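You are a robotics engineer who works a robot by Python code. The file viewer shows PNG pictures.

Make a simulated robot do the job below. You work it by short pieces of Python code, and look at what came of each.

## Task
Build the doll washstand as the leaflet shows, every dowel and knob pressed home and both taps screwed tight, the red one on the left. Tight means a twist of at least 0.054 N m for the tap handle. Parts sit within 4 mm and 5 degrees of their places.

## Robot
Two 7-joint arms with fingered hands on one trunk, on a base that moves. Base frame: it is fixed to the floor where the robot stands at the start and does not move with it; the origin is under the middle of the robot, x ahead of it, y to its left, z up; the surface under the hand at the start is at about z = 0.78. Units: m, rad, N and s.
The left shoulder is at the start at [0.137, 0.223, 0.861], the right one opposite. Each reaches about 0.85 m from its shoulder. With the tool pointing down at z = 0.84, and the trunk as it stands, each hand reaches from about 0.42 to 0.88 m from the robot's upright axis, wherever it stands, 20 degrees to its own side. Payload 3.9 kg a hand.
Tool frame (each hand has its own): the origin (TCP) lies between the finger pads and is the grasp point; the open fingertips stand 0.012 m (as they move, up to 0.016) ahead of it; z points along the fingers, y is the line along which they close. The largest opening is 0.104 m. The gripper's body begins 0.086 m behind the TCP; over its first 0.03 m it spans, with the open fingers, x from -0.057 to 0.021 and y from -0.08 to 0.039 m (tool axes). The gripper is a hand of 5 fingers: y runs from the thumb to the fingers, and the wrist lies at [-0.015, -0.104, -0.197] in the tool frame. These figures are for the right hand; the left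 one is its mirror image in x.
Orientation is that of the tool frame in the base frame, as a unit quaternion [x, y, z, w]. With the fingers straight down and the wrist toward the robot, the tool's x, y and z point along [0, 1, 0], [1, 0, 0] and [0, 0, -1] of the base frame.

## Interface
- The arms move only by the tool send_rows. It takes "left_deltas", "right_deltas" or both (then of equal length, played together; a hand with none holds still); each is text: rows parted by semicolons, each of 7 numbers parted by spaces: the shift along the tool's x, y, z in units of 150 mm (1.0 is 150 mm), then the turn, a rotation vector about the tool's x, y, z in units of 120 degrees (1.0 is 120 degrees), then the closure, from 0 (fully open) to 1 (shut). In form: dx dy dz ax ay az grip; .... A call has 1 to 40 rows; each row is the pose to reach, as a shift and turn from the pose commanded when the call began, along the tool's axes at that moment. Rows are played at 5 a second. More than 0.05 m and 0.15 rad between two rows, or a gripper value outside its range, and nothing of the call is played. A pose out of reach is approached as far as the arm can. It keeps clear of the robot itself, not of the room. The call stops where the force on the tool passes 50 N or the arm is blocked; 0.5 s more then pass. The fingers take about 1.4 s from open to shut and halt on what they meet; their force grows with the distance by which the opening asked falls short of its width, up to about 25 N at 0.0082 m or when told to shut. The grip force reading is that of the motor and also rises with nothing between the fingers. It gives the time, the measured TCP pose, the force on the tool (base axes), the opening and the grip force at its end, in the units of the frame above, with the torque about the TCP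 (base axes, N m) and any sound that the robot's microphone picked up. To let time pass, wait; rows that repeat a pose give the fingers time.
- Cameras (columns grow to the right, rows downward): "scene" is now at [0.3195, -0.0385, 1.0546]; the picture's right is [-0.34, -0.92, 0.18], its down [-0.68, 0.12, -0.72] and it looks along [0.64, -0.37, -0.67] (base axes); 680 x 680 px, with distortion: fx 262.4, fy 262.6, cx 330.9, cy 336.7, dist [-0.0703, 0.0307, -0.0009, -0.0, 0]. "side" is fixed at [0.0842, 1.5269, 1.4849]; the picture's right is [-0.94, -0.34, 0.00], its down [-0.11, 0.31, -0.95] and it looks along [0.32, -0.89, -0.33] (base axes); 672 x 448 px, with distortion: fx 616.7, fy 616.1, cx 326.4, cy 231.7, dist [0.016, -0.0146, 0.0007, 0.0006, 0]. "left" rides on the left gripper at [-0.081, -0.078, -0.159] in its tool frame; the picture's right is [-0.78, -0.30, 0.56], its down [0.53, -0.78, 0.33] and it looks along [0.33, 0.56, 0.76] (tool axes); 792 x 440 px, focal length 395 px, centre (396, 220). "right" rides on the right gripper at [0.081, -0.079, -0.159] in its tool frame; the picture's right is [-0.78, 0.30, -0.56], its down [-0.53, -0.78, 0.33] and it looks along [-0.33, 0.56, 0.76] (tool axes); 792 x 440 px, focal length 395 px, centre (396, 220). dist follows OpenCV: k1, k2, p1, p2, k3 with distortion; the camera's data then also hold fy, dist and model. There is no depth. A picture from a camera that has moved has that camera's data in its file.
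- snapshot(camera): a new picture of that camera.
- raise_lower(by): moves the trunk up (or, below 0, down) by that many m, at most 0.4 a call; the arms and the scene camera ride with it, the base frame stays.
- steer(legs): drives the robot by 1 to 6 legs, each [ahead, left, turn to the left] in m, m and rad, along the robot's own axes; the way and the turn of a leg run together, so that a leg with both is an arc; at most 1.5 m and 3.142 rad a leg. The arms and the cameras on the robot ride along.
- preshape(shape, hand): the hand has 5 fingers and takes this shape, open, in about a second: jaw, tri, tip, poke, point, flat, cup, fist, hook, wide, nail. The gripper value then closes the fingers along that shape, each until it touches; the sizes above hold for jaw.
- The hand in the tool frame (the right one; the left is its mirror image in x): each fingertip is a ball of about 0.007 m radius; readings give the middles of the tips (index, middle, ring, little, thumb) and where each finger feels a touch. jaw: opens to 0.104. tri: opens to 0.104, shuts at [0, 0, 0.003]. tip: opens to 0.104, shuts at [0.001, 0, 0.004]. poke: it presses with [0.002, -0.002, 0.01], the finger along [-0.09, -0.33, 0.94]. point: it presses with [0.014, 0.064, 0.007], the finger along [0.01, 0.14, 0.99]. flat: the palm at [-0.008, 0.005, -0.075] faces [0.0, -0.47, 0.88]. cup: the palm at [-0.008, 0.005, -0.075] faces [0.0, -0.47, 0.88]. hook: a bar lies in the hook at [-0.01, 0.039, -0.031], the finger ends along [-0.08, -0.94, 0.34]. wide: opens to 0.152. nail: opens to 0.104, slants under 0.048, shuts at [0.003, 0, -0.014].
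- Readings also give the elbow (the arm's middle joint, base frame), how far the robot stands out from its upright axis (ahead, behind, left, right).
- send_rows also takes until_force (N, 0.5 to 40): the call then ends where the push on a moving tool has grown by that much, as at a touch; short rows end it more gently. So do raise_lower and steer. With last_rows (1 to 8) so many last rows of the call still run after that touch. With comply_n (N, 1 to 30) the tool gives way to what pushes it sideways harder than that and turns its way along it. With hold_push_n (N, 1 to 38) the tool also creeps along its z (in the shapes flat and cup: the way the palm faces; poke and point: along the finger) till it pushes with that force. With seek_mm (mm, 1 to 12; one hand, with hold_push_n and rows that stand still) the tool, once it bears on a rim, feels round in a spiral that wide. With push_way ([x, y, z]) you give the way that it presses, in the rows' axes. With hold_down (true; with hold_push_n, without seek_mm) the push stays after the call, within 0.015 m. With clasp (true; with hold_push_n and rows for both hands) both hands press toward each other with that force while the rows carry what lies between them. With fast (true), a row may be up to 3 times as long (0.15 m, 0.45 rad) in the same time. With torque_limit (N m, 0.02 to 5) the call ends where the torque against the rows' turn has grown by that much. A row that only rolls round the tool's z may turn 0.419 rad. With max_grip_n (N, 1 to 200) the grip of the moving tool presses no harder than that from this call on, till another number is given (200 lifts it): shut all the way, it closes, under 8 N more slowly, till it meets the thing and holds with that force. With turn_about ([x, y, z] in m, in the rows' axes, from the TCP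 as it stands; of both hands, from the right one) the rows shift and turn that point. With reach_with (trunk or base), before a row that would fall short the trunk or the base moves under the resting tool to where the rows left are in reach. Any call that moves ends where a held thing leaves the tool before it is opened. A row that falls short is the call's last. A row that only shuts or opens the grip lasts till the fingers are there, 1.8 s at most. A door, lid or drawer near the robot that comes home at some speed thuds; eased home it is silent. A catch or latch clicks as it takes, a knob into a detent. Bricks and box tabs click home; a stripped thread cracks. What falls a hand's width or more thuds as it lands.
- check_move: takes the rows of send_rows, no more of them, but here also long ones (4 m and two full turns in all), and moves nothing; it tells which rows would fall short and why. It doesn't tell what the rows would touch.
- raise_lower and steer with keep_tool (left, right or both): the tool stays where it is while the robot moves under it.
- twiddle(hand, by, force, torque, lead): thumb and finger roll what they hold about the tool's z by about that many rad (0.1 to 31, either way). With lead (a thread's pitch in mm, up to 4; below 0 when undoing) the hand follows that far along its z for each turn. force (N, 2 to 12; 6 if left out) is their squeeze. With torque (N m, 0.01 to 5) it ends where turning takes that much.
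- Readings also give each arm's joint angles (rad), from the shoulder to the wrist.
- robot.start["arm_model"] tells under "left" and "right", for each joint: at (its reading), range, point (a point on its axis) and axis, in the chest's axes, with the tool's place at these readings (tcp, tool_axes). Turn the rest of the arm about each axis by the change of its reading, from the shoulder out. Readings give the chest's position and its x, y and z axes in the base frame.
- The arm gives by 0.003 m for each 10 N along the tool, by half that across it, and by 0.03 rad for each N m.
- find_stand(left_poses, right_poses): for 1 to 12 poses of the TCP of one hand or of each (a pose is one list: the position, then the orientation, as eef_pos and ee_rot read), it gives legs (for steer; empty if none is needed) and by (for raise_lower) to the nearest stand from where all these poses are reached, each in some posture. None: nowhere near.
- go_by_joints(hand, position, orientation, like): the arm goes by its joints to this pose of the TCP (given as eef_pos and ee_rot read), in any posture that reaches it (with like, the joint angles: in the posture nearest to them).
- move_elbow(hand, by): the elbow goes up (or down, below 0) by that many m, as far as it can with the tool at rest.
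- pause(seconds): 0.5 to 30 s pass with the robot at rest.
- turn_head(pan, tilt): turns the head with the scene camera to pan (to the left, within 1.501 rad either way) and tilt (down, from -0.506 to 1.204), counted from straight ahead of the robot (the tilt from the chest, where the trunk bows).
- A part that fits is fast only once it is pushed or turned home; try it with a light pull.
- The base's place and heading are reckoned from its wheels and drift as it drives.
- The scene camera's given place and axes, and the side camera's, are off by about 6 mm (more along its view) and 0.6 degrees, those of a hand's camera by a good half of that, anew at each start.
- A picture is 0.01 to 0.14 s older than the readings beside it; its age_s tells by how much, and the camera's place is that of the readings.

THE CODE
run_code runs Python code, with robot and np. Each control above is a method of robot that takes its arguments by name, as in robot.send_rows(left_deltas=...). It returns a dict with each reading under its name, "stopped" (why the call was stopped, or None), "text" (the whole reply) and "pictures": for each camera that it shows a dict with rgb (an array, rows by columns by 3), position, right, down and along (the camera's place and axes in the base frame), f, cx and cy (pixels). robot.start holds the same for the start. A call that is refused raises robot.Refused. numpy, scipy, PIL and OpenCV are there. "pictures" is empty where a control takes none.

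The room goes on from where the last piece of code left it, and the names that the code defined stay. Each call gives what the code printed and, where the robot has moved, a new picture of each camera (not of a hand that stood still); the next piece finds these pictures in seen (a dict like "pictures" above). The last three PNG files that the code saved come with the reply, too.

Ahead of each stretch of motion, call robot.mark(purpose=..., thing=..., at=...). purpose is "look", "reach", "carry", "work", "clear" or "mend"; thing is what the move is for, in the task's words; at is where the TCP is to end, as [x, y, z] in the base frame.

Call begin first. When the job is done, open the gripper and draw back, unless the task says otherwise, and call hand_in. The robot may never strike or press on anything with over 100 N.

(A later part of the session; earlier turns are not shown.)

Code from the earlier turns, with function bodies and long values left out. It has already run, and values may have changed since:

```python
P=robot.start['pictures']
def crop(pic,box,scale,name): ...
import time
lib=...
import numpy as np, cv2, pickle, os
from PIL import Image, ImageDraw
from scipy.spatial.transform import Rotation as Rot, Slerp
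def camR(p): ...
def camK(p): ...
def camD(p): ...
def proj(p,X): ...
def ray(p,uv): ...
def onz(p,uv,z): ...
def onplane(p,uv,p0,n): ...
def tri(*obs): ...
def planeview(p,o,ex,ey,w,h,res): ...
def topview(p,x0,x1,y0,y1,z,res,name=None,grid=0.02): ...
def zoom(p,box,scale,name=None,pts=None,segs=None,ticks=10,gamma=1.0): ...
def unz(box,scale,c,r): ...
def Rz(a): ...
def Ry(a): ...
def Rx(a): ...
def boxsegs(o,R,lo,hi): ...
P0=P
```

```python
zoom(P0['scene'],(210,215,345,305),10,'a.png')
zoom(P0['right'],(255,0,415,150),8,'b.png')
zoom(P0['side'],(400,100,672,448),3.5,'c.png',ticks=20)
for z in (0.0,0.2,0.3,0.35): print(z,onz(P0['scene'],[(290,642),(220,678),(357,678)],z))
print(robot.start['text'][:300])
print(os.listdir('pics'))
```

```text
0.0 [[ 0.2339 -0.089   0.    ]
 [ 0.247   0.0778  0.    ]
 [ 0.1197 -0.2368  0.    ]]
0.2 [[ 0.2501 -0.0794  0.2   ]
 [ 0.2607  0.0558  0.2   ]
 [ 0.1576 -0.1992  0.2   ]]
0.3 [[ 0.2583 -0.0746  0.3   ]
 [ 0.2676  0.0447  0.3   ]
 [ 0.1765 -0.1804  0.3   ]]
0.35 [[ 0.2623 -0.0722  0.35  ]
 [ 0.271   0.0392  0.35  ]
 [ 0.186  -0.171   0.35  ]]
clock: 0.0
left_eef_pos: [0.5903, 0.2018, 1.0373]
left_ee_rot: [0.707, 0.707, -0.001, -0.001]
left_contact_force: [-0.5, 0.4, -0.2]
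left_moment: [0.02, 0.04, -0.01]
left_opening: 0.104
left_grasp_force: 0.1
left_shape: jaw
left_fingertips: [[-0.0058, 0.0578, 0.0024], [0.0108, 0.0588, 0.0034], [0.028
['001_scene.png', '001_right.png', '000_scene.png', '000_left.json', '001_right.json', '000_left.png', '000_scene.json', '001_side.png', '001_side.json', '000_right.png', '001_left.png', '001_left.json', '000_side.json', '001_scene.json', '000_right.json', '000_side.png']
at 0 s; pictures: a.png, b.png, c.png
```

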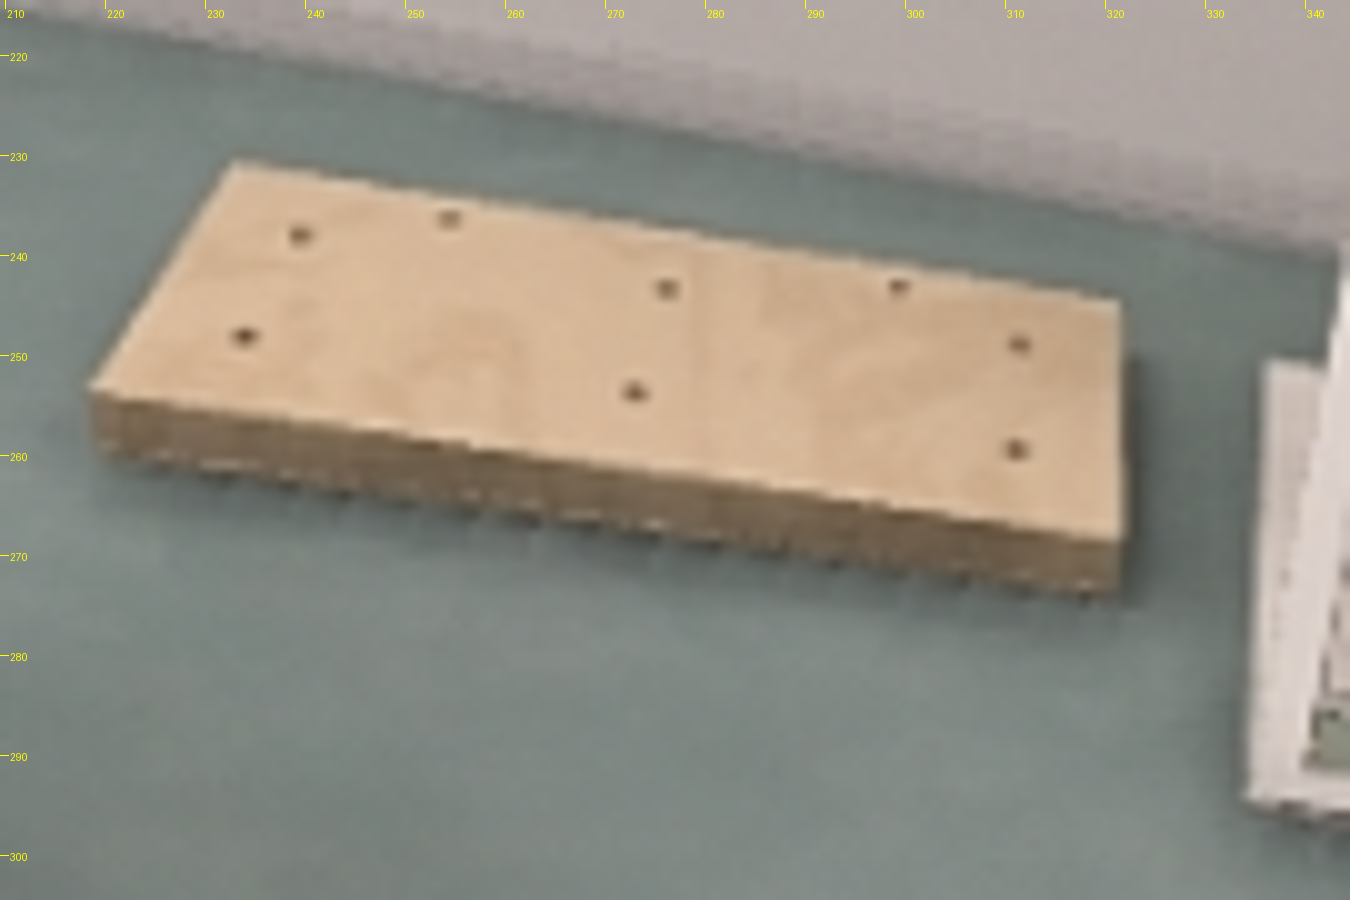

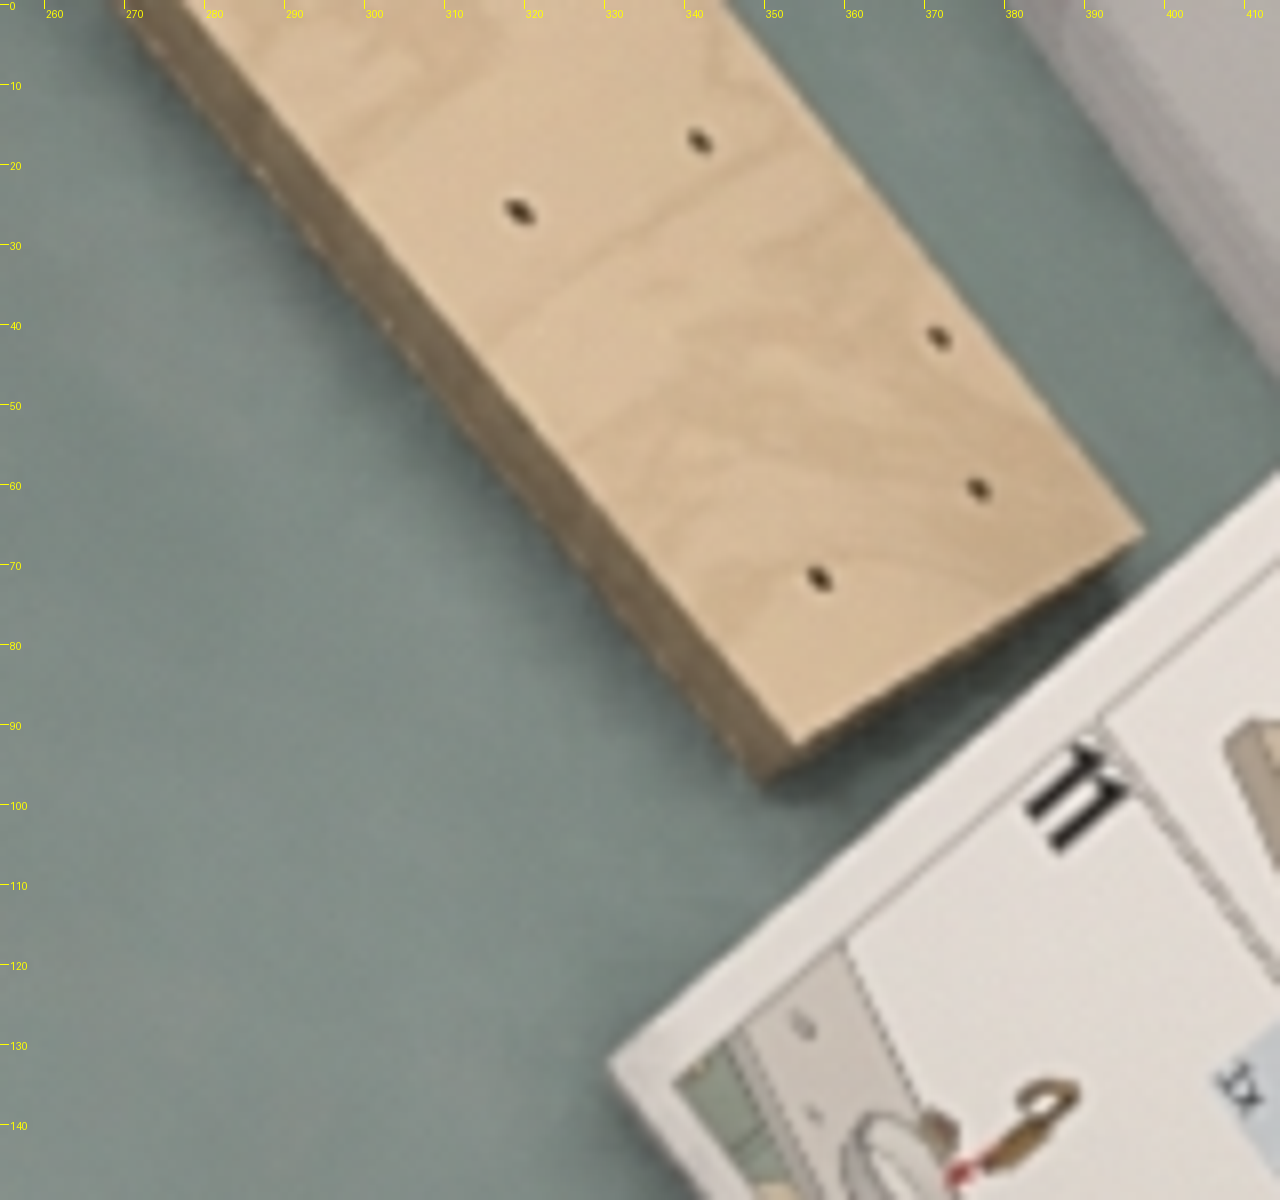

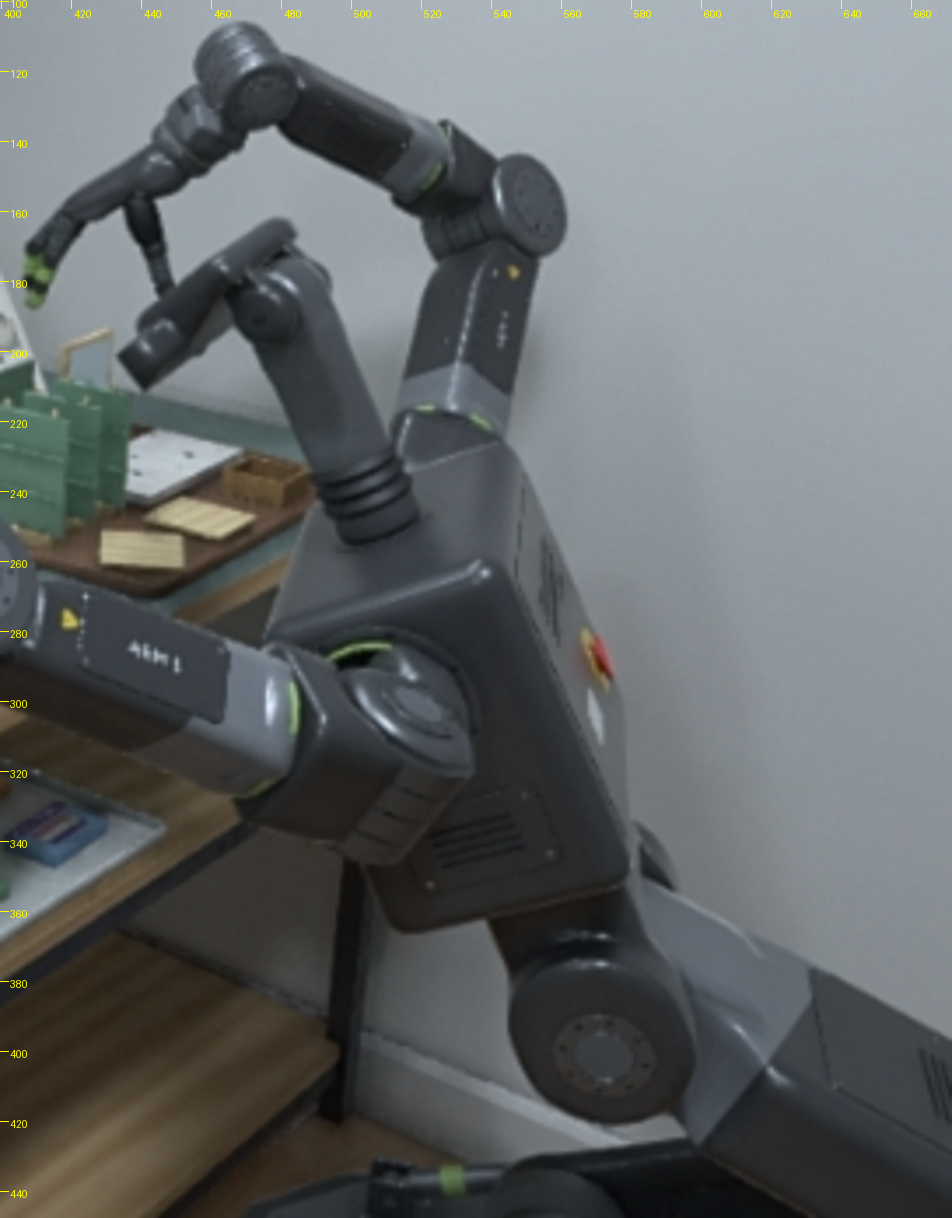

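```python
S,Rr,L,Sd=P0['scene'],P0['right'],P0['left'],P0['side']
bs=(210,215,345,305); br=(255,0,415,150)
pairs={'h_rf':((1016,449),(819,578)),'h_rb':((1019,345),(978,489)),'h_br':((899,287),(938,338)),'h_mf':((635,392),(519,212)),'h_mb':((667,289),(700,141)),'c_rf':((1124,540),(796,746)),'c_rb':((1122,301),(1146,532))}
for k,(a,b) in pairs.items():
    print(k,*tri((S,unz(bs,10,*a)),(Rr,unz(br,8,*b))), onz(Rr,unz(br,8,*b),0.794))
TA=-21.8
RT=Rz(TA)
def toT(X): return np.asarray(X)@RT
def frT(X): return np.asarray(X)@RT.T
for k,uv in {'wall_r':(610,368),'wall_r2':(675,420),'wall_b':(250,222),'edge1':(100,497),'edge2':(500,533),'trayNL':(420,500),'trayFL':(380,311),'leafBL':(335,293)}.items(): print(k,toT(onz(S,uv,0.78)))
for k,uv in {'bl':(244,336),'bl_lb':(301,236),'bl_b':(450,218),'c_lf':(88,385),'c_lb':(234,160)}.items(): print(k,toT(onz(S,unz(bs,10,*uv),0.794)))
for k,(a,b) in pairs.items(): print(k,toT(onz(S,unz(bs,10,*a),0.794)))
for k,uv,z in [('basin',(426,240),0.82),('spout',(404,201),0.795),('blue',(402,156),0.82),('red',(402,122),0.82),('cup',(404,91),0.82),('k1',(451,98),0.805),('k2',(452,131),0.805),('k3',(454,167),0.805),('d1',(362,117),0.80),('d2',(362,172),0.8),('d3',(355,238),0.8)]: print(k,toT(onz(L,uv,z)))
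for k,uv,z in [('sh1',(464,450),0.8),('sh2',(545,452),0.8),('basket',(640,458),0.81),('top',(570,392),0.80),('u1',(448,307),0.9),('u2',(503,314),0.9),('u3',(542,320),0.9),('back',(476,276),0.9),('mirror',(582,295),0.89)]: print(k,toT(onz(S,uv,z)))
```

```text
h_rf [ 0.803  -0.2259  0.7891] [2.461341732464192, 3.865046738469029] [ 0.7908 -0.2282  0.794 ]
h_rb [ 0.8518 -0.2418  0.7887] [2.4156554105950714, 3.843735988218956] [ 0.8378 -0.2439  0.794 ]
h_br [ 0.8781 -0.2207  0.7897] [2.6152153501196436, 4.2089576728547415] [ 0.8643 -0.2237  0.794 ]
h_mf [ 0.8285 -0.1501  0.7891] [2.9451972264670374, 4.733280844497283] [ 0.815  -0.1547  0.794 ]
h_mb [ 0.8764 -0.1664  0.7896] [2.738148881675622, 4.45164371142313] [ 0.8626 -0.1706  0.794 ]
c_rf [ 0.7654 -0.2375  0.7888] [2.3815604919933944, 3.6859043631680617] [ 0.754  -0.2394  0.794 ]
c_rb [ 0.8729 -0.2736  0.79  ] [2.133703530718193, 3.404816720641408] [ 0.8607 -0.275   0.794 ]
wall_r [ 0.6388 -0.5027  0.78  ]
wall_r2 [ 0.5346 -0.5183  0.78  ]
wall_b [1.0064 0.2673 0.78  ]
edge1 [0.3703 0.2338 0.78  ]
edge2 [ 0.3655 -0.1327  0.78  ]
trayNL [ 0.3899 -0.0551  0.78  ]
trayFL [ 0.7009 -0.0484  0.78  ]
leafBL [0.7357 0.0368 0.78  ]
bl [0.8201 0.2523 0.794 ]
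bl_lb [0.8708 0.2551 0.794 ]
bl_b [0.8928 0.2276 0.794 ]
c_lf [0.7893 0.2737 0.794 ]
c_lb [0.9044 0.28   0.794 ]
h_rf [0.8273 0.0923 0.794 ]
h_rb [0.8777 0.0957 0.794 ]
h_br [0.8971 0.1253 0.794 ]
h_mf [0.8239 0.1723 0.794 ]
h_mb [0.8752 0.175  0.794 ]
c_rf [0.796  0.0675 0.794 ]
c_rb [0.9111 0.0739 0.794 ]
basin [0.5897 0.5139 0.82  ]
spout [0.6621 0.5607 0.795 ]
blue [0.715  0.5481 0.82  ]
red [0.7701 0.5486 0.82  ]
cup [0.8228 0.5456 0.82  ]
k1 [0.7908 0.48   0.805 ]
k2 [0.7379 0.481  0.805 ]
k3 [0.6842 0.4808 0.805 ]
d1 [0.8289 0.6383 0.8   ]
d2 [0.7264 0.6322 0.8   ]
d3 [0.6229 0.6385 0.8   ]
sh1 [ 0.4374 -0.1091  0.8   ]
sh2 [ 0.4439 -0.2169  0.8   ]
basket [ 0.4452 -0.3337  0.81  ]
top [ 0.5446 -0.3264  0.8   ]
u1 [ 0.5609 -0.0778  0.9   ]
u2 [ 0.5672 -0.1541  0.9   ]
u3 [ 0.5694 -0.2116  0.9   ]
back [ 0.6604 -0.1566  0.9   ]
mirror [ 0.6901 -0.3774  0.89  ]
at 0 s; pictures: none, as the robot has not moved
```

```python
lib2=r'''
AM=robot.start['arm_model']
def _prep(h):
    m=AM[h]; return dict(at=np.array(m['at']),rng=np.array(m['range']),pt=np.array(m['point']),ax=np.array(m['axis'])/np.linalg.norm(m['axis'],axis=1,keepdims=True),tcp=np.array(m['tcp']),R=Rot.from_matrix(np.array(m['tool_axes']).T).as_matrix())
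ARM={h:_prep(h) for h in ('left','right')}
def _rod(a,t):
    K=np.array([[0,-a[2],a[1]],[a[2],0,-a[0]],[-a[1],a[0],0]]); return np.eye(3)+np.sin(t)*K+(1-np.cos(t))*K@K
def fk(h,q,ch):
    m=ARM[h]; R=ch[1].copy(); t=np.array(ch[0],float); pts=[];axs=[]
    for i in range(7):
        pts.append(R@m['pt'][i]+t); axs.append(R@m['ax'][i])
        Ri=_rod(m['ax'][i],q[i]-m['at'][i]); t=t+R@(m['pt'][i]-Ri@m['pt'][i]); R=R@Ri
    return R@m['tcp']+t,R@m['R'],np.array(pts),np.array(axs)
def ik(h,p,R,ch,q0,it=80,center=0.0):
    m=ARM[h]; q=np.array(q0,float); lo,hi=m['rng'].T; mid=(lo+hi)/2; half=(hi-lo)/2
    for k in range(it):
        pp,RR,pts,axs=fk(h,q,ch)
        e=np.r_[p-pp,0.25*Rot.from_matrix(R@RR.T).as_rotvec()]
        J=np.r_[np.cross(axs,pp-pts).T,0.25*axs.T]
        if np.linalg.norm(e)<2e-4 and (center==0 or k>it*0.6): break
        free=np.ones(7)
        for _ in range(2):
            Jf=J*free; Ji=Jf.T@np.linalg.inv(Jf@Jf.T+1e-4*np.eye(6)); dq=Ji@e
            if center and k<it*0.6:
                g=-center*((q-mid)/half)**5/half; dq=dq+(np.eye(7)-Ji@Jf)@(g*free)
            bad=((q<=lo+1e-6)&(dq<0))|((q>=hi-1e-6)&(dq>0))
            if not bad.any(): break
            free[bad]=0
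        n=np.abs(dq).max()
        if n>0.3: dq*=0.3/n
        q=np.clip(q+dq,lo,hi)
    pp,RR,pts,axs=fk(h,q,ch)
    err=np.linalg.norm(np.r_[p-pp,0.25*Rot.from_matrix(R@RR.T).as_rotvec()])
    return q,err,pts
def margin(h,q):
    lo,hi=ARM[h]['rng'].T; return np.minimum(q-lo,hi-q)
def chest(r): return (np.array(r['chest position']),Rot.from_matrix(np.array(r['chest axes']).T).as_matrix())
RDOWN=np.array([[0,1,0],[1,0,0],[0,0,-1.]]).T
def toolR(yaw,pitch=0,roll=0):
    # yaw: heading (deg) of the tool's y; pitch>0 tips the fingers toward +y (forward); roll about tool y
    return Rz(yaw)@RDOWN@Rx(-pitch)@Ry(roll)
def quat(R): return Rot.from_matrix(R).as_quat()
def pose(r,h): return np.array(r[h+'_eef_pos']),Rot.from_quat(r[h+'_ee_rot']).as_matrix()
'''
open('lib2.py','w').write(lib2); exec(lib2)
st=robot.start
for h in ('left','right'):
    p,R,pts,_=fk(h,st[h+'_joint angles'],chest(st)); print(p,st[h+'_eef_pos'],pts[3],st[h+'_elbow'],pts[5])
print(toolR(0,30))
def PZ(p,R): return list(p)+list(quat(R))
for u in (0.6,0.75,0.85,0.95):
    print(u,robot.find_stand(right_poses=[PZ(frT([u,0.17,0.8]),toolR(TA))]))
```

```text
[0.5847 0.2008 1.04  ] [0.5903, 0.2018, 1.0373] [0.3816 0.3847 1.0056] [0.3844, 0.3869, 1.006] [0.48   0.2157 1.2371]
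[ 0.4148 -0.2804  1.0175] [0.4207, -0.2802, 1.0144] [ 0.1091 -0.4733  1.0745] [0.1135, -0.473, 1.0735] [ 0.3101 -0.2952  1.2147]
[[ 0.     0.866  0.5  ]
 [ 1.     0.     0.   ]
 [ 0.     0.5   -0.866]]
0.6 {'stopped': None, 'text': 'legs: []\nby: 0.0', 'legs': [], 'by': 0.0, 'pictures': {}}
0.75 {'stopped': None, 'text': 'legs: [[0.075, 0.0, 0.0]]\nby: 0.0', 'legs': [[0.075, 0.0, 0.0]], 'by': 0.0, 'pictures': {}}
0.85 {'stopped': None, 'text': 'legs: [[0.15, 0.075, 0.0]]\nby: 0.0', 'legs': [[0.15, 0.075, 0.0]], 'by': 0.0, 'pictures': {}}
0.95 {'stopped': None, 'text': 'legs: [[0.15, 0.075, 0.0], [0.0, 0.0, 0.524]]\nby: 0.0', 'legs': [[0.15, 0.075, 0.0], [0.0, 0.0, 0.524]], 'by': 0.0, 'pictures': {}}
at 0 s; pictures: scene, side
```

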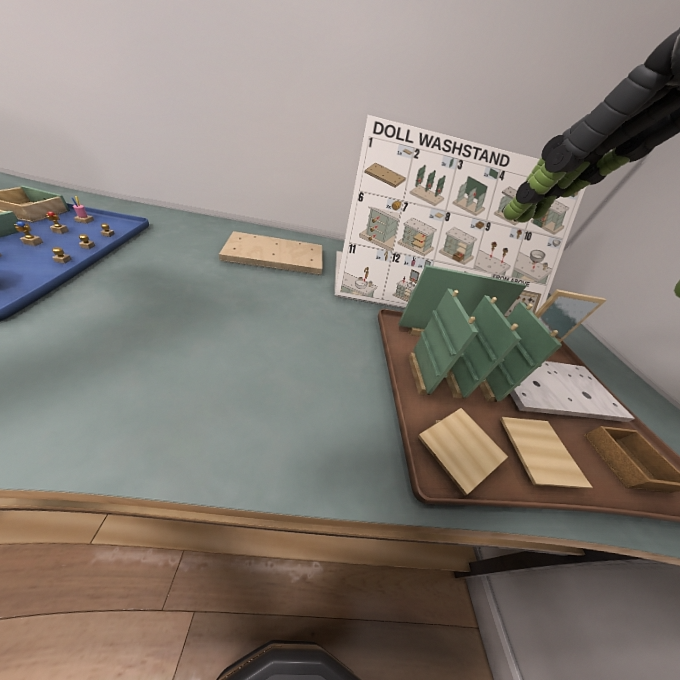

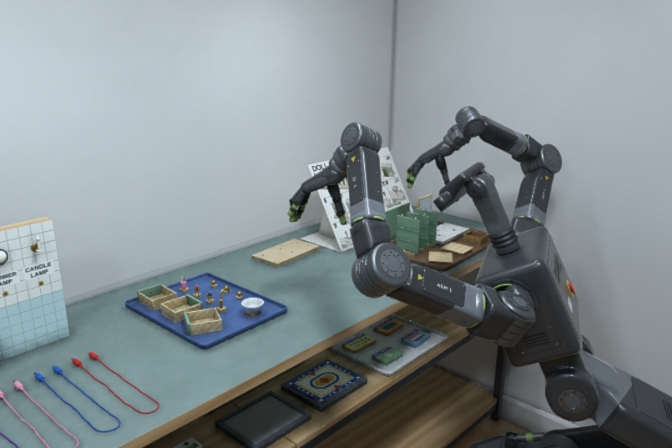

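```python
rng=np.random.default_rng(0)
CH0=chest(st)
def scan(h,p,R,ch=CH0,n=25):
    lo,hi=ARM[h]['rng'].T; out=[]
    for k in range(n):
        q0=ARM[h]['at']+rng.normal(0,0.7,7) if k%2 else rng.uniform(lo,hi)
        q,e,pts=ik(h,np.array(p),R,ch,np.clip(q0,lo,hi),it=50,center=0.1)
        if e<1e-3 and pts[3][2]>0.86: out.append((margin(h,q).min(),q,pts[3],pts[5]))
    out.sort(key=lambda t:-t[0]); return out
def tiltR(yaw,tilt,hd=0):
    # tool with heading yaw, fingers tipped by tilt toward heading hd
    return Rz(hd)@Ry(-tilt)@Rz(-hd)@toolR(yaw)
def rep(name,h,p,R,ch=CH0):
    o=scan(h,p,R,ch)
    if not o: print(name,'NONE'); return
    m,q,e,w=o[0]; print('%-16s m=%.2f'%(name,m),np.round(q,2),'elb',np.round(e,2),'wr',np.round(w,2))
t0=time.time()
for xw,yw in [(0.62,0.0),(0.70,0.0)]:
    print('W',xw,yw)
    rep('upL','right',[xw,yw+0.08,0.93],toolR(90))
    rep('upR','right',[xw,yw-0.08,0.93],toolR(90))
    rep('back','right',[xw+0.045,yw-0.03,0.95],toolR(0))
    rep('top','right',[xw,yw,0.95],toolR(0))
    rep('drw nat15','left',[xw-0.12,yw+0.04,0.82],tiltR(90,15))
    rep('drw nat30','left',[xw-0.12,yw+0.04,0.88],tiltR(90,30))
    rep('drw front20','left',[xw-0.12,yw+0.04,0.82],tiltR(0,20))
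    rep('knob nat','left',[xw-0.06,yw+0.04,0.81],tiltR(90,45))
    rep('knob hyp','left',[xw-0.06,yw+0.04,0.81],tiltR(-90,45))
    rep('shelf nat','right',[xw-0.12,yw-0.04,0.85],tiltR(-90,20))
    rep('shelf hyp','right',[xw-0.12,yw-0.04,0.85],tiltR(90,45))
    rep('tap','left',[xw+0.02,yw-0.07,0.96],toolR(-30))
print(time.time()-t0)
```

```text
W 0.62 0.0
upL              m=0.43 [ 2.5   0.02 -1.49  0.76  2.27 -1.47 -0.7 ] elb [ 0.43 -0.21  1.01] wr [ 0.63 -0.02  1.13]
upR              m=0.42 [ 2.55  0.43 -1.6   1.04  2.38 -1.52 -0.82] elb [ 0.4  -0.34  1.01] wr [ 0.63 -0.18  1.13]
back             m=0.24 [ 2.42  0.2  -1.19  1.2   1.2  -1.76  0.92] elb [ 0.44 -0.27  0.99] wr [ 0.56 -0.05  1.15]
top              m=0.19 [ 2.46  0.18 -1.22  1.34  1.27 -1.81  1.08] elb [ 0.43 -0.27  1.  ] wr [ 0.52 -0.02  1.15]
drw nat15        m=0.05 [ 2.74  0.08 -1.82  1.74 -1.18  1.95 -0.03] elb [0.39 0.23 1.07] wr [ 0.43 -0.06  1.01]
drw nat30 NONE
drw front20      m=0.16 [ 2.41  0.45 -1.45  2.35  1.04 -1.83  1.79] elb [0.42 0.35 0.97] wr [0.33 0.06 0.97]
knob nat         m=0.10 [ 2.69  0.04 -1.91  1.88 -1.61  1.9   0.34] elb [0.4  0.22 1.05] wr [ 0.41 -0.06  0.94]
knob hyp         m=0.31 [ 2.07  0.76 -1.24  2.2   1.18 -1.07 -0.28] elb [0.39 0.43 0.88] wr [0.43 0.14 0.96]
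shelf nat        m=0.03 [ 2.79  0.08 -1.79  1.74 -1.2   1.98 -0.  ] elb [ 0.38 -0.23  1.08] wr [0.42 0.06 1.03]
shelf hyp        m=0.18 [-0.51  2.34  1.51  2.34  1.35 -0.87 -0.03] elb [ 0.34 -0.45  1.  ] wr [ 0.37 -0.14  1.  ]
tap              m=0.47 [ 2.5   0.08 -1.28  1.07  1.5  -1.5   0.53] elb [0.43 0.23 1.01] wr [ 0.56 -0.    1.16]
W 0.7 0.0
upL NONE
upR NONE
back             m=0.43 [ 2.54  0.03 -1.52  0.68 -1.7   1.49 -2.48] elb [ 0.42 -0.21  1.02] wr [ 0.64 -0.04  1.15]
top              m=0.27 [ 2.39  0.03 -1.11  0.94 -2.09  1.73 -2.35] elb [ 0.44 -0.22  0.98] wr [ 0.6  -0.01  1.15]
drw nat15        m=0.16 [ 2.75  0.01 -2.01  1.46  1.9  -1.85  2.84] elb [0.39 0.21 1.07] wr [ 0.51 -0.06  1.01]
drw nat30        m=0.06 [ 2.78  0.06 -1.86  1.57 -1.43  1.95 -0.13] elb [0.38 0.22 1.08] wr [ 0.47 -0.06  1.04]
drw front20      m=0.39 [ 2.42  0.49 -1.58  2.13  0.95 -1.6   1.63] elb [0.41 0.36 0.97] wr [0.41 0.06 0.97]
knob nat         m=0.15 [ 2.59  0.04 -1.95  1.63 -1.78  1.85  0.11] elb [0.42 0.22 1.03] wr [ 0.49 -0.06  0.94]
knob hyp         m=0.60 [ 2.18  0.7  -1.43  1.92  1.3  -0.88 -0.48] elb [0.4  0.42 0.9 ] wr [0.51 0.14 0.96]
shelf nat        m=0.06 [ 2.91 -0.05 -2.12  1.48 -1.15  1.75 -0.31] elb [ 0.36 -0.19  1.1 ] wr [0.5  0.06 1.03]
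shelf hyp        m=0.43 [ 2.39  0.75 -1.5   2.08  1.37 -0.9  -0.31] elb [ 0.37 -0.43  0.95] wr [ 0.45 -0.14  1.  ]
tap              m=0.23 [ 2.56 -0.17 -1.53  0.42  1.76 -1.37  0.13] elb [0.41 0.15 1.02] wr [ 0.64 -0.    1.16]
23.41472363471985
at 0 s; pictures: none, as the robot has not moved
```

```python
def rowof(p0,R0,p,R,g):
    d=R0.T@(np.asarray(p)-p0)/0.15; a=Rot.from_matrix(R0.T@R).as_rotvec()/np.radians(120)
    return ' '.join('%.5f'%x for x in (*d,*a,g))
p0,R0=pose(st,'right')
for x,z in [(0.8,0.85),(0.85,0.85),(0.8,0.95),(0.85,0.95),(0.75,1.05),(0.8,1.05),(0.85,1.05),(0.7,1.15),(0.75,1.15),(0.8,1.15),(0.7,1.25),(0.75,1.25)]:
    r=robot.check_move(right_deltas=rowof(p0,R0,[x,-0.22,z],toolR(0),0))
    print(x,z,r['text'])
print(r.keys())
```

```text
0.8 0.85 right hand would fall short: row 1 (row 1: joint 2 at its end (1 is at the shoulder); short by 0.051 m and 0.0 rad; another posture of the arm reaches the last pose; with reach_with the robot looks for a place from which the rows are in reach)
right fingertips at the last pose, as now bent (base frame): [[0.856, -0.212, 0.849], [0.857, -0.229, 0.848], [0.857, -0.246, 0.852], [0.855, -0.261, 0.871], [0.739, -0.218, 0.85]]
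0.85 0.85 right hand would fall short: row 1 (row 1: joint 2 at its end (1 is at the shoulder); short by 0.108 m and 0.0 rad; no clear posture reaches the last pose from here; it does with the base 0.1 m ahead and 0.0 to the left; it does with the tool turned by [0.0, -0.262, 0.0] rad about the base axes; with reach_with the robot looks for a place from which the rows are in reach)
right fingertips at the last pose, as now bent (base frame): [[0.906, -0.212, 0.85], [0.907, -0.229, 0.849], [0.907, -0.246, 0.853], [0.905, -0.261, 0.871], [0.789, -0.218, 0.85]]
0.8 0.95 right hand would fall short: row 1 (row 1: joint 2 at its end (1 is at the shoulder); short by 0.093 m and 0.0 rad; another posture of the arm reaches the last pose; with reach_with the robot looks for a place from which the rows are in reach)
right fingertips at the last pose, as now bent (base frame): [[0.856, -0.212, 0.949], [0.857, -0.229, 0.948], [0.857, -0.246, 0.952], [0.855, -0.261, 0.971], [0.739, -0.218, 0.95]]
0.85 0.95 right hand would fall short: row 1 (row 1: joint 2 at its end (1 is at the shoulder); short by 0.144 m and 0.0 rad; no clear posture reaches the last pose from here; it does with the base 0.1 m ahead and 0.0 to the left; it does with the tool turned by [0.0, -0.524, 0.0] rad about the base axes; with reach_with the robot looks for a place from which the rows are in reach)
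right fingertips at the last pose, as now bent (base frame): [[0.906, -0.212, 0.95], [0.907, -0.229, 0.949], [0.907, -0.246, 0.953], [0.905, -0.261, 0.971], [0.789, -0.218, 0.95]]
0.75 1.05 right hand would fall short: row 1 (row 1: joint 2 at its end (1 is at the shoulder); short by 0.099 m and 0.0 rad; the last pose is in reach with the trunk moved by 0.05 m; with reach_with the robot looks for a place from which the rows are in reach)
right fingertips at the last pose, as now bent (base frame): [[0.806, -0.212, 1.049], [0.807, -0.229, 1.048], [0.807, -0.246, 1.052], [0.805, -0.261, 1.071], [0.689, -0.218, 1.05]]
0.8 1.05 right hand would fall short: row 1 (row 1: joint 2 at its end (1 is at the shoulder); short by 0.143 m and 0.0 rad; no clear posture reaches the last pose from here; it does with the base 0.1 m ahead and 0.0 to the left and the trunk moved by 0.15; it does with the tool turned by [0.0, -0.524, 0.0] rad about the base axes; with reach_with the robot looks for a place from which the rows are in reach)
right fingertips at the last pose, as now bent (base frame): [[0.856, -0.212, 1.049], [0.857, -0.229, 1.048], [0.857, -0.246, 1.052], [0.855, -0.261, 1.071], [0.739, -0.218, 1.05]]
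0.85 1.05 right hand would fall short: row 1 (row 1: joint 2 at its end (1 is at the shoulder); short by 0.189 m and 0.0 rad; no clear posture reaches the last pose from here; it does with the base 0.2 m ahead and 0.0 to the left; with reach_with the robot looks for a place from which the rows are in reach)
right fingertips at the last pose, as now bent (base frame): [[0.906, -0.212, 1.05], [0.907, -0.229, 1.049], [0.907, -0.246, 1.053], [0.905, -0.261, 1.071], [0.789, -0.218, 1.05]]
0.7 1.15 right hand would fall short: row 1 (row 1: joint 2 at its end (1 is at the shoulder); short by 0.12 m and 0.0 rad; the last pose is in reach with the trunk moved by 0.1 m; with reach_with the robot looks for a place from which the rows are in reach)
right fingertips at the last pose, as now bent (base frame): [[0.756, -0.212, 1.149], [0.757, -0.229, 1.148], [0.757, -0.246, 1.152], [0.755, -0.261, 1.171], [0.639, -0.218, 1.15]]
0.75 1.15 right hand would fall short: row 1 (row 1: joint 2 at its end (1 is at the shoulder); short by 0.158 m and 0.0 rad; no clear posture reaches the last pose from here; it does with the base 0.1 m ahead and 0.0 to the left and the trunk moved by 0.15; it does with the tool turned by [0.0, -0.524, 0.0] rad about the base axes; with reach_with the robot looks for a place from which the rows are in reach)
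right fingertips at the last pose, as now bent (base frame): [[0.806, -0.212, 1.149], [0.807, -0.229, 1.148], [0.807, -0.246, 1.152], [0.805, -0.261, 1.171], [0.689, -0.218, 1.15]]
0.8 1.15 right hand would fall short: row 1 (row 1: joint 2 at its end (1 is at the shoulder); short by 0.198 m and 0.0 rad; no clear posture reaches the last pose from here; it does with the base 0.2 m ahead and 0.0 to the left and the trunk moved by 0.15; with reach_with the robot looks for a place from which the rows are in reach)
right fingertips at the last pose, as now bent (base frame): [[0.856, -0.212, 1.149], [0.857, -0.229, 1.148], [0.857, -0.246, 1.152], [0.855, -0.261, 1.171], [0.739, -0.218, 1.15]]
0.7 1.25 right hand would fall short: row 1 (row 1: joint 2 at its end (1 is at the shoulder); short by 0.191 m and 0.0 rad; the last pose is in reach with the trunk moved by 0.3 m; with reach_with the robot looks for a place from which the rows are in reach)
right fingertips at the last pose, as now bent (base frame): [[0.755, -0.212, 1.249], [0.757, -0.229, 1.248], [0.757, -0.246, 1.252], [0.755, -0.261, 1.271], [0.638, -0.218, 1.25]]
0.75 1.25 right hand would fall short: row 1 (row 1: joint 2 at its end (1 is at the shoulder); short by 0.223 m and 0.0 rad; no clear posture reaches the last pose from here; it does with the base 0.1 m ahead and 0.0 to the left and the trunk moved by 0.3; with reach_with the robot looks for a place from which the rows are in reach)
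right fingertips at the last pose, as now bent (base frame): [[0.805, -0.212, 1.249], [0.807, -0.229, 1.248], [0.807, -0.246, 1.252], [0.805, -0.261, 1.271], [0.688, -0.218, 1.25]]
dict_keys(['stopped', 'text', 'right hand would fall short', 'right fingertips at the last pose, as now bent (base frame)', 'pictures'])
at 0 s; pictures: scene, side
```

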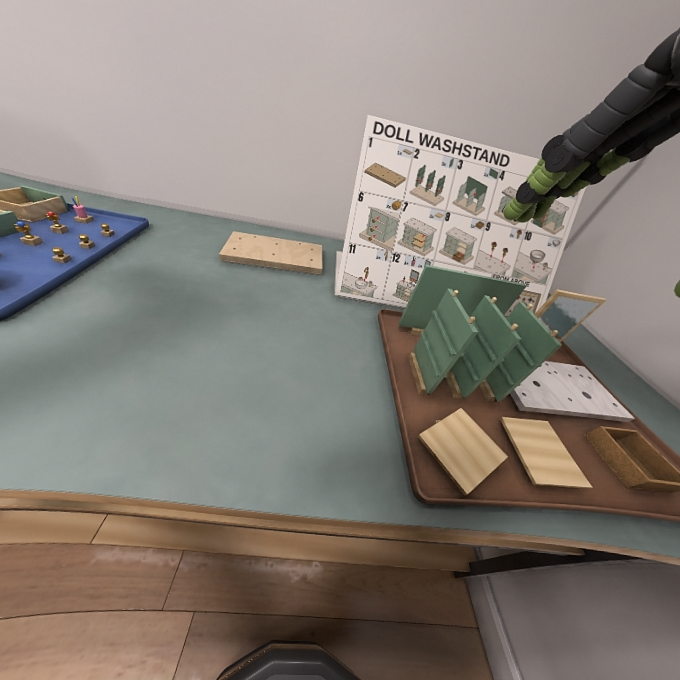

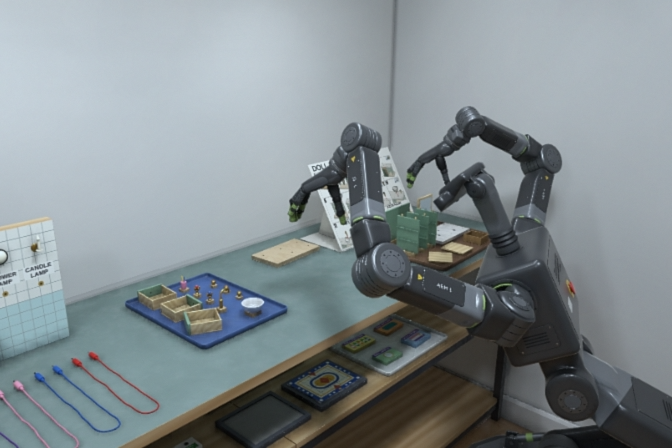

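```python
def chguess(by):
    a=27.15*(1-by/0.33); sx=0.137-by*0.31; R=Ry(a)
    return (np.array([sx,0,0.861+by])-R@np.array([0.0372,0,0]),R)
def rep(name,h,p,R,ch=CH0):
    o=scan(h,p,R,ch,n=14)
    if not o: print(name,'NONE'); return
    m,q,e,w=o[0]; print('%-16s m=%.2f'%(name,m),np.round(q,2),'elb',np.round(e,2),'wr',np.round(w,2))
for by,xw,yw in [(0.15,0.62,0.0),(0.22,0.60,0.0)]:
    ch=chguess(by)
    print('W',by,xw,yw)
    rep('upL','right',[xw,yw+0.08,0.93],toolR(90),ch)
    rep('upR','right',[xw,yw-0.08,0.93],toolR(90),ch)
    rep('back','right',[xw+0.045,yw-0.03,0.95],toolR(0),ch)
    rep('top','right',[xw,yw,0.95],toolR(0),ch)
    rep('drw nat15','left',[xw-0.12,yw+0.04,0.82],tiltR(90,15),ch)
    rep('drw nat30','left',[xw-0.12,yw+0.04,0.88],tiltR(90,30),ch)
    rep('drw front20','left',[xw-0.12,yw+0.04,0.82],tiltR(0,20),ch)
    rep('knob nat','left',[xw-0.06,yw+0.04,0.81],tiltR(90,45),ch)
    rep('knob hyp','left',[xw-0.06,yw+0.04,0.81],tiltR(-90,45),ch)
    rep('shelf nat','right',[xw-0.12,yw-0.04,0.85],tiltR(-90,20),ch)
    rep('shelf hyp','right',[xw-0.12,yw-0.04,0.85],tiltR(90,45),ch)
    rep('tap','left',[xw+0.02,yw-0.07,0.96],toolR(-30),ch)
    rep('board','left',[0.80,0.0,0.79],toolR(0),ch)
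    rep('board t15','left',[0.80,0.0,0.79],toolR(0,15),ch)
    rep('cup','left',[0.773,0.376,0.82],toolR(20),ch)
    rep('mirror','right',[0.64,-0.547,0.88],toolR(0),ch)
```

```text
W 0.15 0.62 0.0
upL              m=0.43 [ 1.87  0.03 -1.15  0.85  1.76 -1.43 -0.74] elb [ 0.42 -0.21  1.03] wr [ 0.63 -0.02  1.13]
upR              m=0.56 [ 1.91  0.44 -1.31  1.1   2.   -1.45 -0.87] elb [ 0.39 -0.35  1.04] wr [ 0.63 -0.18  1.13]
back             m=0.59 [ 2.08  0.29 -1.52  1.33 -1.92  1.42 -2.08] elb [ 0.4  -0.3   1.09] wr [ 0.56 -0.04  1.15]
top              m=0.38 [ 1.96  0.25 -1.31  1.48  1.06 -1.63  1.15] elb [ 0.41 -0.28  1.06] wr [ 0.52 -0.02  1.15]
drw nat15        m=0.00 [ 2.62 -0.3  -2.45  1.69  2.16 -1.26  3.  ] elb [0.32 0.12 1.22] wr [ 0.43 -0.06  1.01]
drw nat30        m=0.21 [ 2.69 -0.19 -2.28  1.83 -1.21  1.4   0.16] elb [0.31 0.15 1.25] wr [ 0.39 -0.06  1.04]
drw front20      m=0.23 [ 1.78  0.46 -1.68  2.28  0.48 -1.75  1.77] elb [0.39 0.35 0.99] wr [0.33 0.06 0.97]
knob nat NONE
knob hyp         m=0.43 [ 1.55  0.75 -1.42  2.08  0.8  -0.81 -0.32] elb [0.34 0.43 0.94] wr [0.43 0.14 0.96]
shelf nat NONE
shelf hyp        m=0.15 [-0.91  2.42  1.08  2.31  0.62 -0.65  0.34] elb [ 0.33 -0.43  1.1 ] wr [ 0.37 -0.14  1.  ]
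tap              m=0.55 [ 2.13  0.15 -1.57  1.22  1.48 -1.17  0.62] elb [0.4  0.25 1.11] wr [ 0.56 -0.    1.16]
board NONE
board t15        m=0.42 [ 1.7   0.02 -1.51  0.78  0.69 -0.93  1.04] elb [0.42 0.21 0.97] wr [0.65 0.02 0.95]
cup              m=0.78 [ 1.9   0.61 -1.72  0.82  1.3  -0.99  0.67] elb [0.37 0.4  1.03] wr [0.67 0.35 1.02]
mirror           m=0.85 [ 2.06  1.15 -1.71  1.06  1.68 -1.04 -0.11] elb [ 0.24 -0.51  1.04] wr [ 0.54 -0.56  1.08]
W 0.22 0.6 0.0
upL              m=0.49 [ 1.73  0.09 -1.4   0.92  1.91 -1.24 -0.79] elb [ 0.4  -0.23  1.09] wr [ 0.61 -0.02  1.13]
upR              m=0.34 [ 1.41  0.32 -0.74  1.16 -1.66  1.66  2.28] elb [ 0.37 -0.31  1.  ] wr [ 0.62 -0.18  1.13]
back             m=0.56 [ 1.75  0.3  -1.4   1.4  -2.15  1.45 -2.06] elb [ 0.39 -0.3   1.09] wr [ 0.54 -0.04  1.15]
top              m=0.46 [ 2.27  0.18 -2.11  1.55 -1.67  1.02 -1.72] elb [ 0.35 -0.27  1.24] wr [ 0.5  -0.01  1.15]
drw nat15        m=0.18 [ 1.88  0.03 -1.97  1.66 -1.66  1.82  0.1 ] elb [0.39 0.21 1.12] wr [ 0.41 -0.06  1.01]
drw nat30 NONE
drw front20      m=0.30 [ 1.61  0.44 -1.87  2.22  0.31 -1.67  1.89] elb [0.37 0.34 1.04] wr [0.31 0.06 0.97]
knob nat         m=0.27 [ 1.93 -0.13 -2.26  1.66  1.21 -1.68 -2.61] elb [0.39 0.17 1.13] wr [ 0.39 -0.06  0.94]
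knob hyp         m=0.50 [ 1.49  0.73 -1.69  2.01  0.55 -0.63 -0.09] elb [0.32 0.43 1.02] wr [0.41 0.14 0.96]
shelf nat        m=0.21 [ 1.99  0.02 -2.    1.73 -1.62  1.8   0.18] elb [ 0.39 -0.21  1.16] wr [0.4  0.06 1.03]
shelf hyp        m=0.25 [ 0.78  0.58 -0.81  2.27  0.64 -1.18 -0.65] elb [ 0.24 -0.39  0.86] wr [ 0.35 -0.14  1.  ]
tap              m=0.57 [ 1.79  0.16 -1.42  1.3   1.21 -1.22  0.65] elb [0.39 0.26 1.1 ] wr [ 0.54 -0.    1.16]
board NONE
board t15        m=0.21 [ 1.5  -0.19 -1.53  0.31  0.75 -0.66  0.89] elb [0.38 0.14 1.01] wr [0.65 0.02 0.95]
cup              m=0.50 [ 1.74  0.44 -2.04  0.53  1.65 -0.77  0.56] elb [0.37 0.35 1.08] wr [0.67 0.35 1.02]
mirror           m=0.87 [ 1.34  1.02 -0.83  0.96  1.28 -1.14 -0.18] elb [ 0.25 -0.49  1.02] wr [ 0.54 -0.56  1.08]
at 0 s; pictures: none, as the robot has not moved
```

```python
LOG=[]
def keep(r,tag):
    r['tag']=tag; LOG.append(r)
    global last; last=r
    return r
def brief(r,hs=('left','right')):
    print('t=%.1f stopped=%s'%(r['clock'],r['stopped']))
    for h in hs:
        if h+'_eef_pos' in r:
            print(' ',h,r[h+'_eef_pos'],'F',r[h+'_contact_force'],'M',r.get(h+'_moment'),'open',r[h+'_opening'],'gf',r[h+'_grasp_force'],'q',r[h+'_joint angles'],'elb',r[h+'_elbow'])
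th=np.radians(TA); d=frT([0.06,0.16,0])[:2]
V=np.array([[np.sin(th),-(1-np.cos(th))],[1-np.cos(th),np.sin(th)]])/th
al=np.linalg.solve(V,d); print(d,al)
robot.mark(purpose='reach',thing='base board',at=list(frT([0.65,0.36,1.037])))
r=keep(robot.steer(legs=[[float(al[0]),float(al[1]),float(th)]]),'drive1'); print(r['text'])
robot.mark(purpose='look',thing='base board',at=r['left_eef_pos'])
r=keep(robot.turn_head(pan=0.0,tilt=0.25),'head1'); print(r['text'])
```

```text
[0.1151 0.1263] [0.0897 0.1467]
clock: 1.9
left_eef_pos: [0.7355, 0.0971, 1.0359]
left_ee_rot: [0.826, 0.564, -0.002, -0.001]
left_contact_force: [0.6, 0.0, -0.2]
left_moment: [-0.05, -0.01, 0.0]
left_opening: 0.104
left_grasp_force: 0.1
left_shape: jaw
left_fingertips: [[-0.0058, 0.0578, 0.0024], [0.0108, 0.0588, 0.0034], [0.0282, 0.0602, -0.0001], [0.0433, 0.0569, -0.0182], [-0.0007, -0.0586, 0.0017]]
left_joint angles: [2.532, 0.571, -1.005, 1.389, 1.335, -2.014, 0.728]
left_elbow: [0.611, 0.3458, 1.0051]
right_eef_pos: [0.4027, -0.289, 1.0156]
right_ee_rot: [0.826, 0.564, -0.001, -0.001]
right_contact_force: [-0.1, 0.4, 0.6]
right_moment: [0.04, -0.01, 0.02]
right_opening: 0.1037
right_grasp_force: 0.0
right_shape: jaw
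right_fingertips: [[0.0058, 0.0579, 0.003], [-0.011, 0.059, 0.0038], [-0.0286, 0.0594, 0.0001], [-0.0426, 0.0569, -0.0194], [0.0001, -0.0589, 0.0023]]
right_joint angles: [0.665, 2.241, 0.696, 1.897, 2.175, -1.501, 0.682]
right_elbow: [0.0435, -0.3587, 1.0766]
trunk travel left (down, up): [-0.025, 0.366]
robot x, y, heading: [0.1136, 0.1247, -0.368]
stands out: [0.667, 0.462, 0.466, 0.553]
chest position: [0.2095, 0.0852, 0.8794]
chest axes: [[0.8286, -0.3237, -0.4568], [0.364, 0.9314, 0.0002], [0.4254, -0.1665, 0.8896]]
head pan, tilt: [-0.394, 0.307]
clock: 3.2
left_eef_pos: [0.7342, 0.0964, 1.0369]
left_ee_rot: [0.826, 0.564, -0.002, -0.001]
left_contact_force: [-0.7, -1.0, 0.0]
left_moment: [-0.01, -0.04, -0.02]
left_opening: 0.104
left_grasp_force: 0.0
left_shape: jaw
left_fingertips: [[-0.0058, 0.0578, 0.0024], [0.0108, 0.0588, 0.0034], [0.0282, 0.0602, -0.0001], [0.0433, 0.0569, -0.0182], [-0.0007, -0.0586, 0.0017]]
left_joint angles: [2.532, 0.571, -1.005, 1.391, 1.335, -2.014, 0.73]
left_elbow: [0.611, 0.3458, 1.0051]
right_eef_pos: [0.4, -0.2886, 1.0156]
right_ee_rot: [0.826, 0.564, 0.0, 0.0]
right_contact_force: [-0.4, -0.5, -0.3]
right_moment: [-0.02, -0.04, 0.0]
right_opening: 0.1037
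right_grasp_force: 0.1
right_shape: jaw
right_fingertips: [[0.0058, 0.0579, 0.003], [-0.011, 0.059, 0.0038], [-0.0286, 0.0594, 0.0001], [-0.0426, 0.0569, -0.0194], [0.0001, -0.0589, 0.0023]]
right_joint angles: [0.667, 2.241, 0.696, 1.899, 2.175, -1.503, 0.682]
right_elbow: [0.0435, -0.3587, 1.0766]
trunk travel left (down, up): [-0.025, 0.366]
robot x, y, heading: [0.1137, 0.1248, -0.37]
stands out: [0.666, 0.462, 0.466, 0.553]
chest position: [0.2092, 0.0852, 0.8795]
chest axes: [[0.8288, -0.3237, -0.4563], [0.3641, 0.9314, 0.0005], [0.4249, -0.1665, 0.8898]]
head pan, tilt: [0.002, 0.25]
at 3 s; pictures: scene, right, left, side
```

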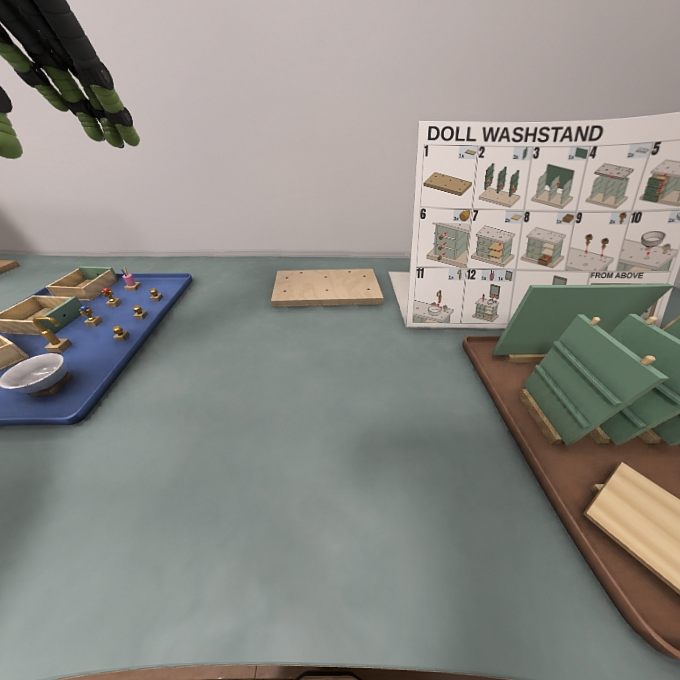

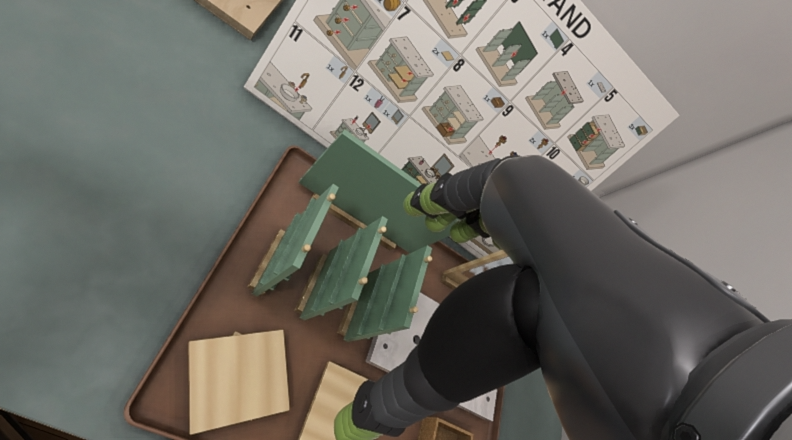

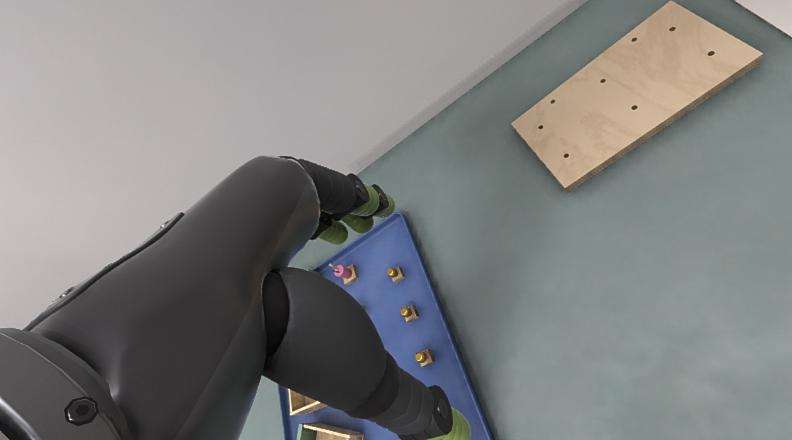

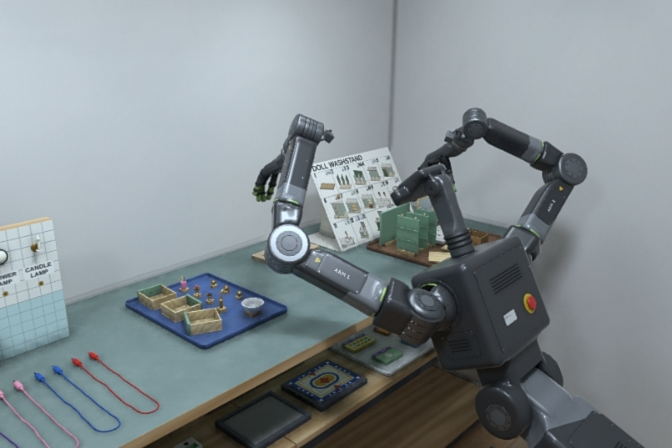

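```python
lib3=r'''
WO=np.array([0.1137,0.1248,0.0]); WR=Rz(-21.35)
def toW(X): return (np.asarray(X,float)-WO)@WR
def frW(X): return np.asarray(X,float)@WR.T+WO
def picW(p):
    q=dict(p); q['position']=toW(p['position'])
    for k in ('right','down','along'): q[k]=np.asarray(p[k])@WR
    return q
def poseW(r,h):
    p,R=pose(r,h); return toW(p),WR.T@R
def chestW(r):
    p,R=chest(r); return toW(p),WR.T@R
def mark(purpose,thing,at): robot.mark(purpose=purpose,thing=thing,at=[round(float(x),4) for x in frW(at)])
def ypr(R):
    # heading of tool y, and tool z
    return np.degrees(np.arctan2(R[1,1],R[0,1])),R[:,2]
def brief(r,hs=('left','right')):
    print('t=%.1f stopped=%s'%(r['clock'],r['stopped']))
    for h in hs:
        if h+'_eef_pos' in r:
            p,R=poseW(r,h); y,z=ypr(R)
            print(' ',h,p,'yaw %.2f'%y,'z',z,'F',np.round(np.array(r[h+'_contact_force'])@WR,1),'M',np.round(np.array(r[h+'_moment'])@WR,2),'open',r[h+'_opening'],'gf',r[h+'_grasp_force'],'\n     q',r[h+'_joint angles'],'elb',np.round(toW(r[h+'_elbow']),3))
    known=('clock','left_eef','left_ee_','left_contact_force','left_moment','left_opening','left_grasp','left_shape','left_fingertips','left_joint','left_elbow','right_eef','right_ee_','right_contact_force','right_moment','right_opening','right_grasp','right_shape','right_fingertips','right_joint','right_elbow','trunk travel','robot x','stands out','chest ','head pan')
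    for l in r['text'].split('\n'):
        if l and not l.startswith(known): print('  |',l)
'''
open('lib3.py','w').write(lib3); exec(lib3)
brief(last)
S1={k:picW(v) for k,v in seen.items()}
r=robot.snapshot(camera='right'); print(r.keys()); print(r['text'])
# leaflet by homography from the right camera
R1=S1['right']
zoom(R1,(235,0,690,215),3.3,'a.png',ticks=20)
zoom(S1['scene'],(400,110,680,335),5,'b.png',ticks=20)
```

```text
t=3.2 stopped=None
  left [0.5883 0.1995 1.0369] yaw 0.00 z [-0.0039 -0.0022 -1.    ] F [-0.3 -1.2  0. ] M [ 0.01 -0.04 -0.02] open 0.104 gf 0.0 
     q [2.532, 0.571, -1.005, 1.391, 1.335, -2.014, 0.73] elb [0.383 0.387 1.005]
  right [ 0.4172 -0.2808  1.0156] yaw 0.00 z [ 0.  0. -1.] F [-0.2 -0.6 -0.3] M [-0.   -0.04  0.  ] open 0.1037 gf 0.1 
     q [0.667, 2.241, 0.696, 1.899, 2.175, -1.503, 0.682] elb [ 0.111 -0.476  1.077]
dict_keys(['stopped', 'text', 'taken', 'pictures'])
taken
at 3 s; pictures: a.png, b.png
```

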